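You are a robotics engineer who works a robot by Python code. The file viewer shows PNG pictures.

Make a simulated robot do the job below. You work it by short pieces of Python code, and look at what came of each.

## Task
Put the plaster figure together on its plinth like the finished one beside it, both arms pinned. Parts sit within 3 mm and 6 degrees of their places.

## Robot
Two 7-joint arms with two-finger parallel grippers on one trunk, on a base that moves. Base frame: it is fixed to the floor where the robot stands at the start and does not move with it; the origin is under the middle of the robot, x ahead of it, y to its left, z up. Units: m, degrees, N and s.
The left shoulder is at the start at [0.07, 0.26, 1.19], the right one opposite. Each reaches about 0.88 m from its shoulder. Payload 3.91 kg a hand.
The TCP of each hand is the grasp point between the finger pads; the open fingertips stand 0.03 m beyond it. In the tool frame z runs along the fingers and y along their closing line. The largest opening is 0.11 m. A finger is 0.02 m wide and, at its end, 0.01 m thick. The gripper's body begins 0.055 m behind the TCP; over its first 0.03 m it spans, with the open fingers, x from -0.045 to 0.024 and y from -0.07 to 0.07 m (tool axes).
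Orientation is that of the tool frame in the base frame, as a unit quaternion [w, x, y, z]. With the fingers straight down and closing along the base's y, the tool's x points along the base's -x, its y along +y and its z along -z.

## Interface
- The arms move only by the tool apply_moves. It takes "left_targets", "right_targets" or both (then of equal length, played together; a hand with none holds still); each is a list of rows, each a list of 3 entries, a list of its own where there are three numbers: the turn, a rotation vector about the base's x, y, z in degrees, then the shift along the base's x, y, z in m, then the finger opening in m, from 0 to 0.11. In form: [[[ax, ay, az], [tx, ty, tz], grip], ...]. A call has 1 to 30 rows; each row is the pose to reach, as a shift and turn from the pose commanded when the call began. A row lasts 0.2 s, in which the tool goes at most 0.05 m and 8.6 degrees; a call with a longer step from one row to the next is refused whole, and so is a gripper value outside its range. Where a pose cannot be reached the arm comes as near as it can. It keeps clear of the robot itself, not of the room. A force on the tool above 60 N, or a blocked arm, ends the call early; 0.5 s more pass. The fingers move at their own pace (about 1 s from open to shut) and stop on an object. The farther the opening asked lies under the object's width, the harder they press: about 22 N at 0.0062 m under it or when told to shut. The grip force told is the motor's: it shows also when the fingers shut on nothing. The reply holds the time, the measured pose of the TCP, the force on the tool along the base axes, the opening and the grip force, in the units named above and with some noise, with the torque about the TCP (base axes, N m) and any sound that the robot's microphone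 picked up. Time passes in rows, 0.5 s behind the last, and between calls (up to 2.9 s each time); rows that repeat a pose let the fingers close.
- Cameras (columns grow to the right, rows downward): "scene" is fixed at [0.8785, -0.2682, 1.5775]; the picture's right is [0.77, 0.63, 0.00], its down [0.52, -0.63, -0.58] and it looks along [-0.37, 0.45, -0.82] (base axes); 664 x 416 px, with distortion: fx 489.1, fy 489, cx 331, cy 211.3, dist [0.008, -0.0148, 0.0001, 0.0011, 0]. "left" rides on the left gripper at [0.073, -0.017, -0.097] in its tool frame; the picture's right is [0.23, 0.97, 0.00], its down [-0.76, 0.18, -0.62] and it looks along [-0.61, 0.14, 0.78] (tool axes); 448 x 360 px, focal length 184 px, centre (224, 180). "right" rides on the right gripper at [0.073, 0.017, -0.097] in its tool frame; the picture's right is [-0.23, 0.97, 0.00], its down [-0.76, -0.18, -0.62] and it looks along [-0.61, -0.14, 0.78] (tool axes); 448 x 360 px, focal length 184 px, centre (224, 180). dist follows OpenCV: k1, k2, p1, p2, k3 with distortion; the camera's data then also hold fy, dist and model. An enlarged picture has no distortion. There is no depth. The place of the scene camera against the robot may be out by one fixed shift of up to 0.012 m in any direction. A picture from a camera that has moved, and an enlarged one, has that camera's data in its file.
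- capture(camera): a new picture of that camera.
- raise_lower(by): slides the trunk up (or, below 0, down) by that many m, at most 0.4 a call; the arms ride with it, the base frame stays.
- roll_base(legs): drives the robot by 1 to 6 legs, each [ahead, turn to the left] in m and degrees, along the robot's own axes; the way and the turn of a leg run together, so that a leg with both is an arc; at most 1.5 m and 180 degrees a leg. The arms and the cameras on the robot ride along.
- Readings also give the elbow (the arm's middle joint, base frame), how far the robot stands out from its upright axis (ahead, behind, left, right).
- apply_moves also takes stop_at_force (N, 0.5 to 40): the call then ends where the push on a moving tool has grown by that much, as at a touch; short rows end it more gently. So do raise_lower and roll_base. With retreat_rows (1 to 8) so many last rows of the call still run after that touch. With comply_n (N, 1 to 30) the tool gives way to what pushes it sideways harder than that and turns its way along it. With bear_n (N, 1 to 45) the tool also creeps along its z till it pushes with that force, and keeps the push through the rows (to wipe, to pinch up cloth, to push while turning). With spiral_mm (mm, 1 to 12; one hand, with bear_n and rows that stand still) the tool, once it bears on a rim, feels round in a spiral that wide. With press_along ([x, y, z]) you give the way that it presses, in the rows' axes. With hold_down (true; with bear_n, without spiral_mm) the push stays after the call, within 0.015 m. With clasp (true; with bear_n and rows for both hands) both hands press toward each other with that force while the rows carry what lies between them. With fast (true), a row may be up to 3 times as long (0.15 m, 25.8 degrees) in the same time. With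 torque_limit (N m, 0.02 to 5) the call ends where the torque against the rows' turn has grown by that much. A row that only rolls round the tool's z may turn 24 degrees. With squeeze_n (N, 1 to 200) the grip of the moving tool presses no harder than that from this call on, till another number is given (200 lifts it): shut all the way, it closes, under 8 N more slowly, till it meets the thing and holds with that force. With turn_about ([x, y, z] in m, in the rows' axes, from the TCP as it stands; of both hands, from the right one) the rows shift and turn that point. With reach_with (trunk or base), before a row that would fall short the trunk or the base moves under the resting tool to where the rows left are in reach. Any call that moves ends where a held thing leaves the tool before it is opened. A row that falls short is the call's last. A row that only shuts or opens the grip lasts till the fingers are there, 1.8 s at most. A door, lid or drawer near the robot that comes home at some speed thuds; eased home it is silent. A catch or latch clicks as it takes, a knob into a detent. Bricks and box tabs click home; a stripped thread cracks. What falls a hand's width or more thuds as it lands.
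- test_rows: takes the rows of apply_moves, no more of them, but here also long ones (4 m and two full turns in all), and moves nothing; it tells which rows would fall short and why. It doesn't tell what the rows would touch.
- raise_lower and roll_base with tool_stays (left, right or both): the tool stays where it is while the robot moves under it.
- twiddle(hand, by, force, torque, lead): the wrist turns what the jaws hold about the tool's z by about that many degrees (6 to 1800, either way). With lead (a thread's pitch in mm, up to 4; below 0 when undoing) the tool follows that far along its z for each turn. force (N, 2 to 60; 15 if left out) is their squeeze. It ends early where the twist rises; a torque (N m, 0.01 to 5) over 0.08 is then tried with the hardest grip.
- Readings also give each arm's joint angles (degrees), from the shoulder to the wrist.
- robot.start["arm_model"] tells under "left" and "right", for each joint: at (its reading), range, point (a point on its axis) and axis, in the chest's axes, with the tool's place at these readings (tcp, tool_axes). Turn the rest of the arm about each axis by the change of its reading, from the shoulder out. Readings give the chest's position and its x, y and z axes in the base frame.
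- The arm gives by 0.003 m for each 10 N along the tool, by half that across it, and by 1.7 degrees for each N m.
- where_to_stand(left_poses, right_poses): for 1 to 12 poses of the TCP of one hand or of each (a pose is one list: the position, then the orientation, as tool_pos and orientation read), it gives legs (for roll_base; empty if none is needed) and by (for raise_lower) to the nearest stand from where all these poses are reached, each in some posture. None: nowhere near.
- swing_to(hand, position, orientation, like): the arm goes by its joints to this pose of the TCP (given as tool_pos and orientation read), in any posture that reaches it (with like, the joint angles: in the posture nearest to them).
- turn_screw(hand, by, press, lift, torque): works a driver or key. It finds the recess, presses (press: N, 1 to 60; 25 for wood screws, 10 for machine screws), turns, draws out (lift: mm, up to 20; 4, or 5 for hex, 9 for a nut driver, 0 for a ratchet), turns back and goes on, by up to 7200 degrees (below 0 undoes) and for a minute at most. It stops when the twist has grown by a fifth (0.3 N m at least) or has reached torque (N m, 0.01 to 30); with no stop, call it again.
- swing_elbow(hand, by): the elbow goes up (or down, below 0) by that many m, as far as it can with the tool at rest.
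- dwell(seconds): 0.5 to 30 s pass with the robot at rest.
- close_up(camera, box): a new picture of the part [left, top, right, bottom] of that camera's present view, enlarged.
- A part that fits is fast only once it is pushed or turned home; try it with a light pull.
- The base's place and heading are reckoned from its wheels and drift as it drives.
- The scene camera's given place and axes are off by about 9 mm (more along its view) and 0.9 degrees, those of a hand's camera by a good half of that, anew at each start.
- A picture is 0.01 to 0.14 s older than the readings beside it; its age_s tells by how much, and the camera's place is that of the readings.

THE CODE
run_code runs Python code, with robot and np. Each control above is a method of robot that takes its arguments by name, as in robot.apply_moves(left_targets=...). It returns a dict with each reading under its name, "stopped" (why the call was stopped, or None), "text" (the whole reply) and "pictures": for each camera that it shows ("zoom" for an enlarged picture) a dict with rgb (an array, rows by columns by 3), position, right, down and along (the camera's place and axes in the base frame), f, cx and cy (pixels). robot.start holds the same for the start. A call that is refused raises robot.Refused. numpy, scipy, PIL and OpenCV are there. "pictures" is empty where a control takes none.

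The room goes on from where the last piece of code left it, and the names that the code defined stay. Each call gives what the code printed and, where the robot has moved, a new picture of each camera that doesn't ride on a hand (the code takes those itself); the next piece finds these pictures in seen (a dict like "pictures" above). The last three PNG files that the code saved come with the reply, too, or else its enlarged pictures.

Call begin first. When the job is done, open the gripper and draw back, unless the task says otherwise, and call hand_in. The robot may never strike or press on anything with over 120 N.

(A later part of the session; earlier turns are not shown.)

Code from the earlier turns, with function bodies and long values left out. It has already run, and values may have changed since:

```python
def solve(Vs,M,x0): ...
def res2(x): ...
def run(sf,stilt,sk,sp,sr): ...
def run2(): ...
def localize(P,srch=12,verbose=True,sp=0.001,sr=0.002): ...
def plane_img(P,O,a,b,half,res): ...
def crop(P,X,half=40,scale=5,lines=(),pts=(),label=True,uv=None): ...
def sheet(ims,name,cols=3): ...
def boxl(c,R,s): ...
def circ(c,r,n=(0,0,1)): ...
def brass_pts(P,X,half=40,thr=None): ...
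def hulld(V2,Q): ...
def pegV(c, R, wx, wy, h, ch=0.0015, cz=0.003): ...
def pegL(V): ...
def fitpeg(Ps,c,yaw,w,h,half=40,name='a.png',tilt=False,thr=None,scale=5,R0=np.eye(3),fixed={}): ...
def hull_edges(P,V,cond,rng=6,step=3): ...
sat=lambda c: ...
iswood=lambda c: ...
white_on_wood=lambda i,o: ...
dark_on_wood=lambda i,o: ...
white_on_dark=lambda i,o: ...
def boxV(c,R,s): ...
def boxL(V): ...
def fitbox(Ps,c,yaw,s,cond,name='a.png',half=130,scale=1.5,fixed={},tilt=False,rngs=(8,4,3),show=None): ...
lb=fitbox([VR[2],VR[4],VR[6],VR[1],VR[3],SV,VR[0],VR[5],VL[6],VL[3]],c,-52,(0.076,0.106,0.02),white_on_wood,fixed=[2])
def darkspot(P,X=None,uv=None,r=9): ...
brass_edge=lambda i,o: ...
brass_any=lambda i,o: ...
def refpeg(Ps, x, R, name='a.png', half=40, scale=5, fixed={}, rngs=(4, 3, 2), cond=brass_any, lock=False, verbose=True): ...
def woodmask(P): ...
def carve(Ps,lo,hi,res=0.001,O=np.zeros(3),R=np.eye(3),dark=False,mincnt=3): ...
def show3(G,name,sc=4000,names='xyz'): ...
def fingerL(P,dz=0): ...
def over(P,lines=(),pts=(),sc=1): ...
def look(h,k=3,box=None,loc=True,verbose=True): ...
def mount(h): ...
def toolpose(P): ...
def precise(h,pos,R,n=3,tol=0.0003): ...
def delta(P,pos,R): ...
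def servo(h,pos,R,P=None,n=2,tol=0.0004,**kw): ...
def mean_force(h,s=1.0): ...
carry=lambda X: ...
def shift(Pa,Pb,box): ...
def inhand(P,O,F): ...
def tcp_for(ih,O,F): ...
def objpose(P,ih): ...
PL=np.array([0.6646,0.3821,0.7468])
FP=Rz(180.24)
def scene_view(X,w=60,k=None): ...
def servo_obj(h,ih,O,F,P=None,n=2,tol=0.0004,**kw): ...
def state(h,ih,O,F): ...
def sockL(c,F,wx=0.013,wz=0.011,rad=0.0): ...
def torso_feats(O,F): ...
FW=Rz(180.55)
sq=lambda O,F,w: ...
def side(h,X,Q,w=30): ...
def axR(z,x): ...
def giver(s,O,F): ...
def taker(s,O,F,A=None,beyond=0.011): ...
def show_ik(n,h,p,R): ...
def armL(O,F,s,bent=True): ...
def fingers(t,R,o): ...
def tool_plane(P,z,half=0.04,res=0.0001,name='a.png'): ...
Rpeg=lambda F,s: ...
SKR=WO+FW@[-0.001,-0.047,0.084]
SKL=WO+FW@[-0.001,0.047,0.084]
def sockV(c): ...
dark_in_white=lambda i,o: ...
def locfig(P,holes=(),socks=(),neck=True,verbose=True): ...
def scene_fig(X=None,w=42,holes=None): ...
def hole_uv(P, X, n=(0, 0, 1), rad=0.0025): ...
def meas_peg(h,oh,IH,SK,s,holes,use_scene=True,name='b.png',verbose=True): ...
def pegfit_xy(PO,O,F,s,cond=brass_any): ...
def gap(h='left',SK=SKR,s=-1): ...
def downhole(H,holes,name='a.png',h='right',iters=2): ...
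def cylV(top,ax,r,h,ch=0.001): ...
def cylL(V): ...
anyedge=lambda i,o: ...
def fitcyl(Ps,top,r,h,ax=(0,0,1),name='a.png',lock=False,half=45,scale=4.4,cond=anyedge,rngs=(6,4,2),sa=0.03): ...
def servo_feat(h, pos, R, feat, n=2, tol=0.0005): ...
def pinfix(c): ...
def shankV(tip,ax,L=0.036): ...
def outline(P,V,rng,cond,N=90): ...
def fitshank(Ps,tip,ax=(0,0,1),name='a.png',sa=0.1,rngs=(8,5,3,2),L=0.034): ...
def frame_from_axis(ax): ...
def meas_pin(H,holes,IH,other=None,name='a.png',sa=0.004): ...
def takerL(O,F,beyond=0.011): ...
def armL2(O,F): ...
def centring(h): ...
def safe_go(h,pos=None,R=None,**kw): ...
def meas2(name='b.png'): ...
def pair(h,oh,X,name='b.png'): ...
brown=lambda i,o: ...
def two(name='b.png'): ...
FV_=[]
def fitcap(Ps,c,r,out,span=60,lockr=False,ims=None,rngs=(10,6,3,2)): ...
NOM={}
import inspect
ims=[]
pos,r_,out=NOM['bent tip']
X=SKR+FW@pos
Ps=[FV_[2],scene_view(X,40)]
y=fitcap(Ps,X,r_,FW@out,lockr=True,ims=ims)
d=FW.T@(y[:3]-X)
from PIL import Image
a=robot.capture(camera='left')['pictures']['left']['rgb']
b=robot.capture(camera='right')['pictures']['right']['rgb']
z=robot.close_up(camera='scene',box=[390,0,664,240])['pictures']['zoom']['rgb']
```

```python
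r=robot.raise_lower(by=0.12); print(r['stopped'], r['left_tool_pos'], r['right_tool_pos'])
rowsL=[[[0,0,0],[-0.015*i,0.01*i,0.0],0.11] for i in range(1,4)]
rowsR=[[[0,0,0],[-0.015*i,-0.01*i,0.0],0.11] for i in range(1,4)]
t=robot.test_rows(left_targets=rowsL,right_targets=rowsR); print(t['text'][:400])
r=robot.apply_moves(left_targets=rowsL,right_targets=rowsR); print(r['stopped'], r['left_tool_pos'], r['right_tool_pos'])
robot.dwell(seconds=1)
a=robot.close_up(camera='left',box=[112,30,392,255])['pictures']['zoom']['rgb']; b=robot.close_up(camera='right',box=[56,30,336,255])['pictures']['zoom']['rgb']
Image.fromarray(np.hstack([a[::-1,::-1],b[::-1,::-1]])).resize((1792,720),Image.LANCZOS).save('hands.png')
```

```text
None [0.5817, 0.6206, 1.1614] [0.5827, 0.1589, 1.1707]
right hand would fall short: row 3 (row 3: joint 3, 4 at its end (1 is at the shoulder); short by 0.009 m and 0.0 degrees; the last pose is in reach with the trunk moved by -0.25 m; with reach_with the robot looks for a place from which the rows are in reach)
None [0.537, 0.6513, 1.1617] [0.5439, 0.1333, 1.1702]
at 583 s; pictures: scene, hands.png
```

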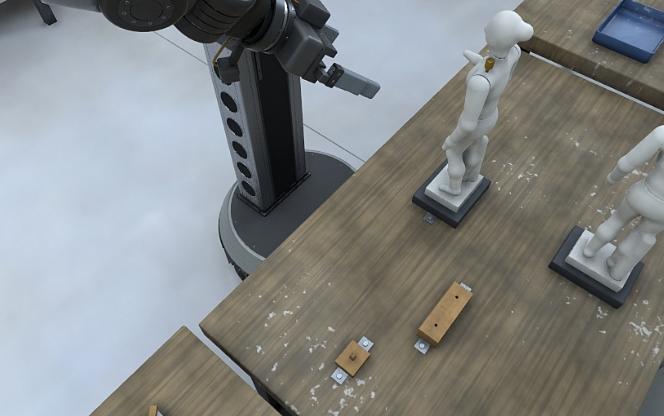

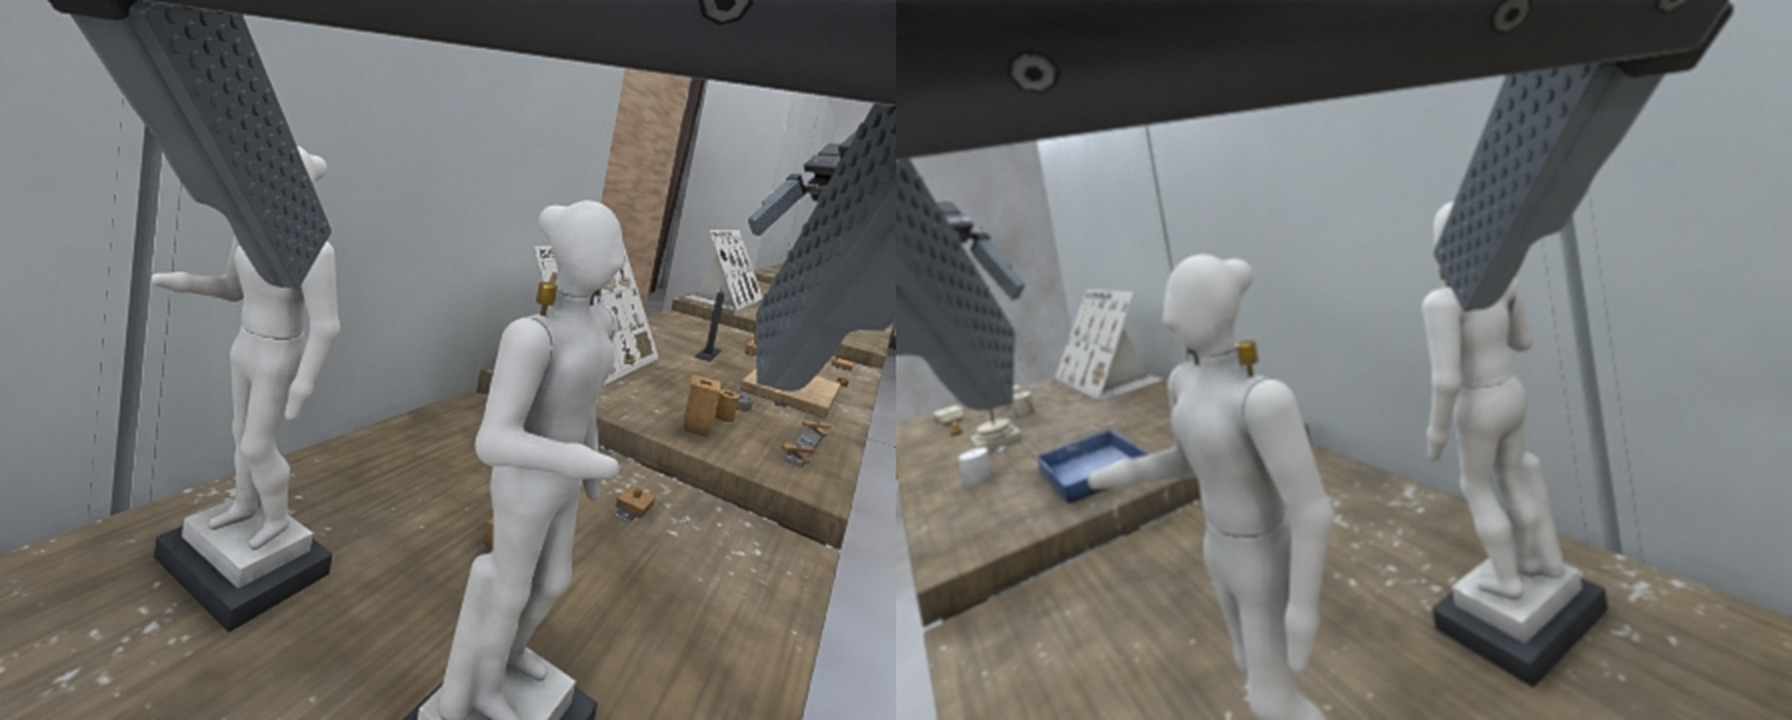

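Request:
hand_in()

```text
Handed in.
```

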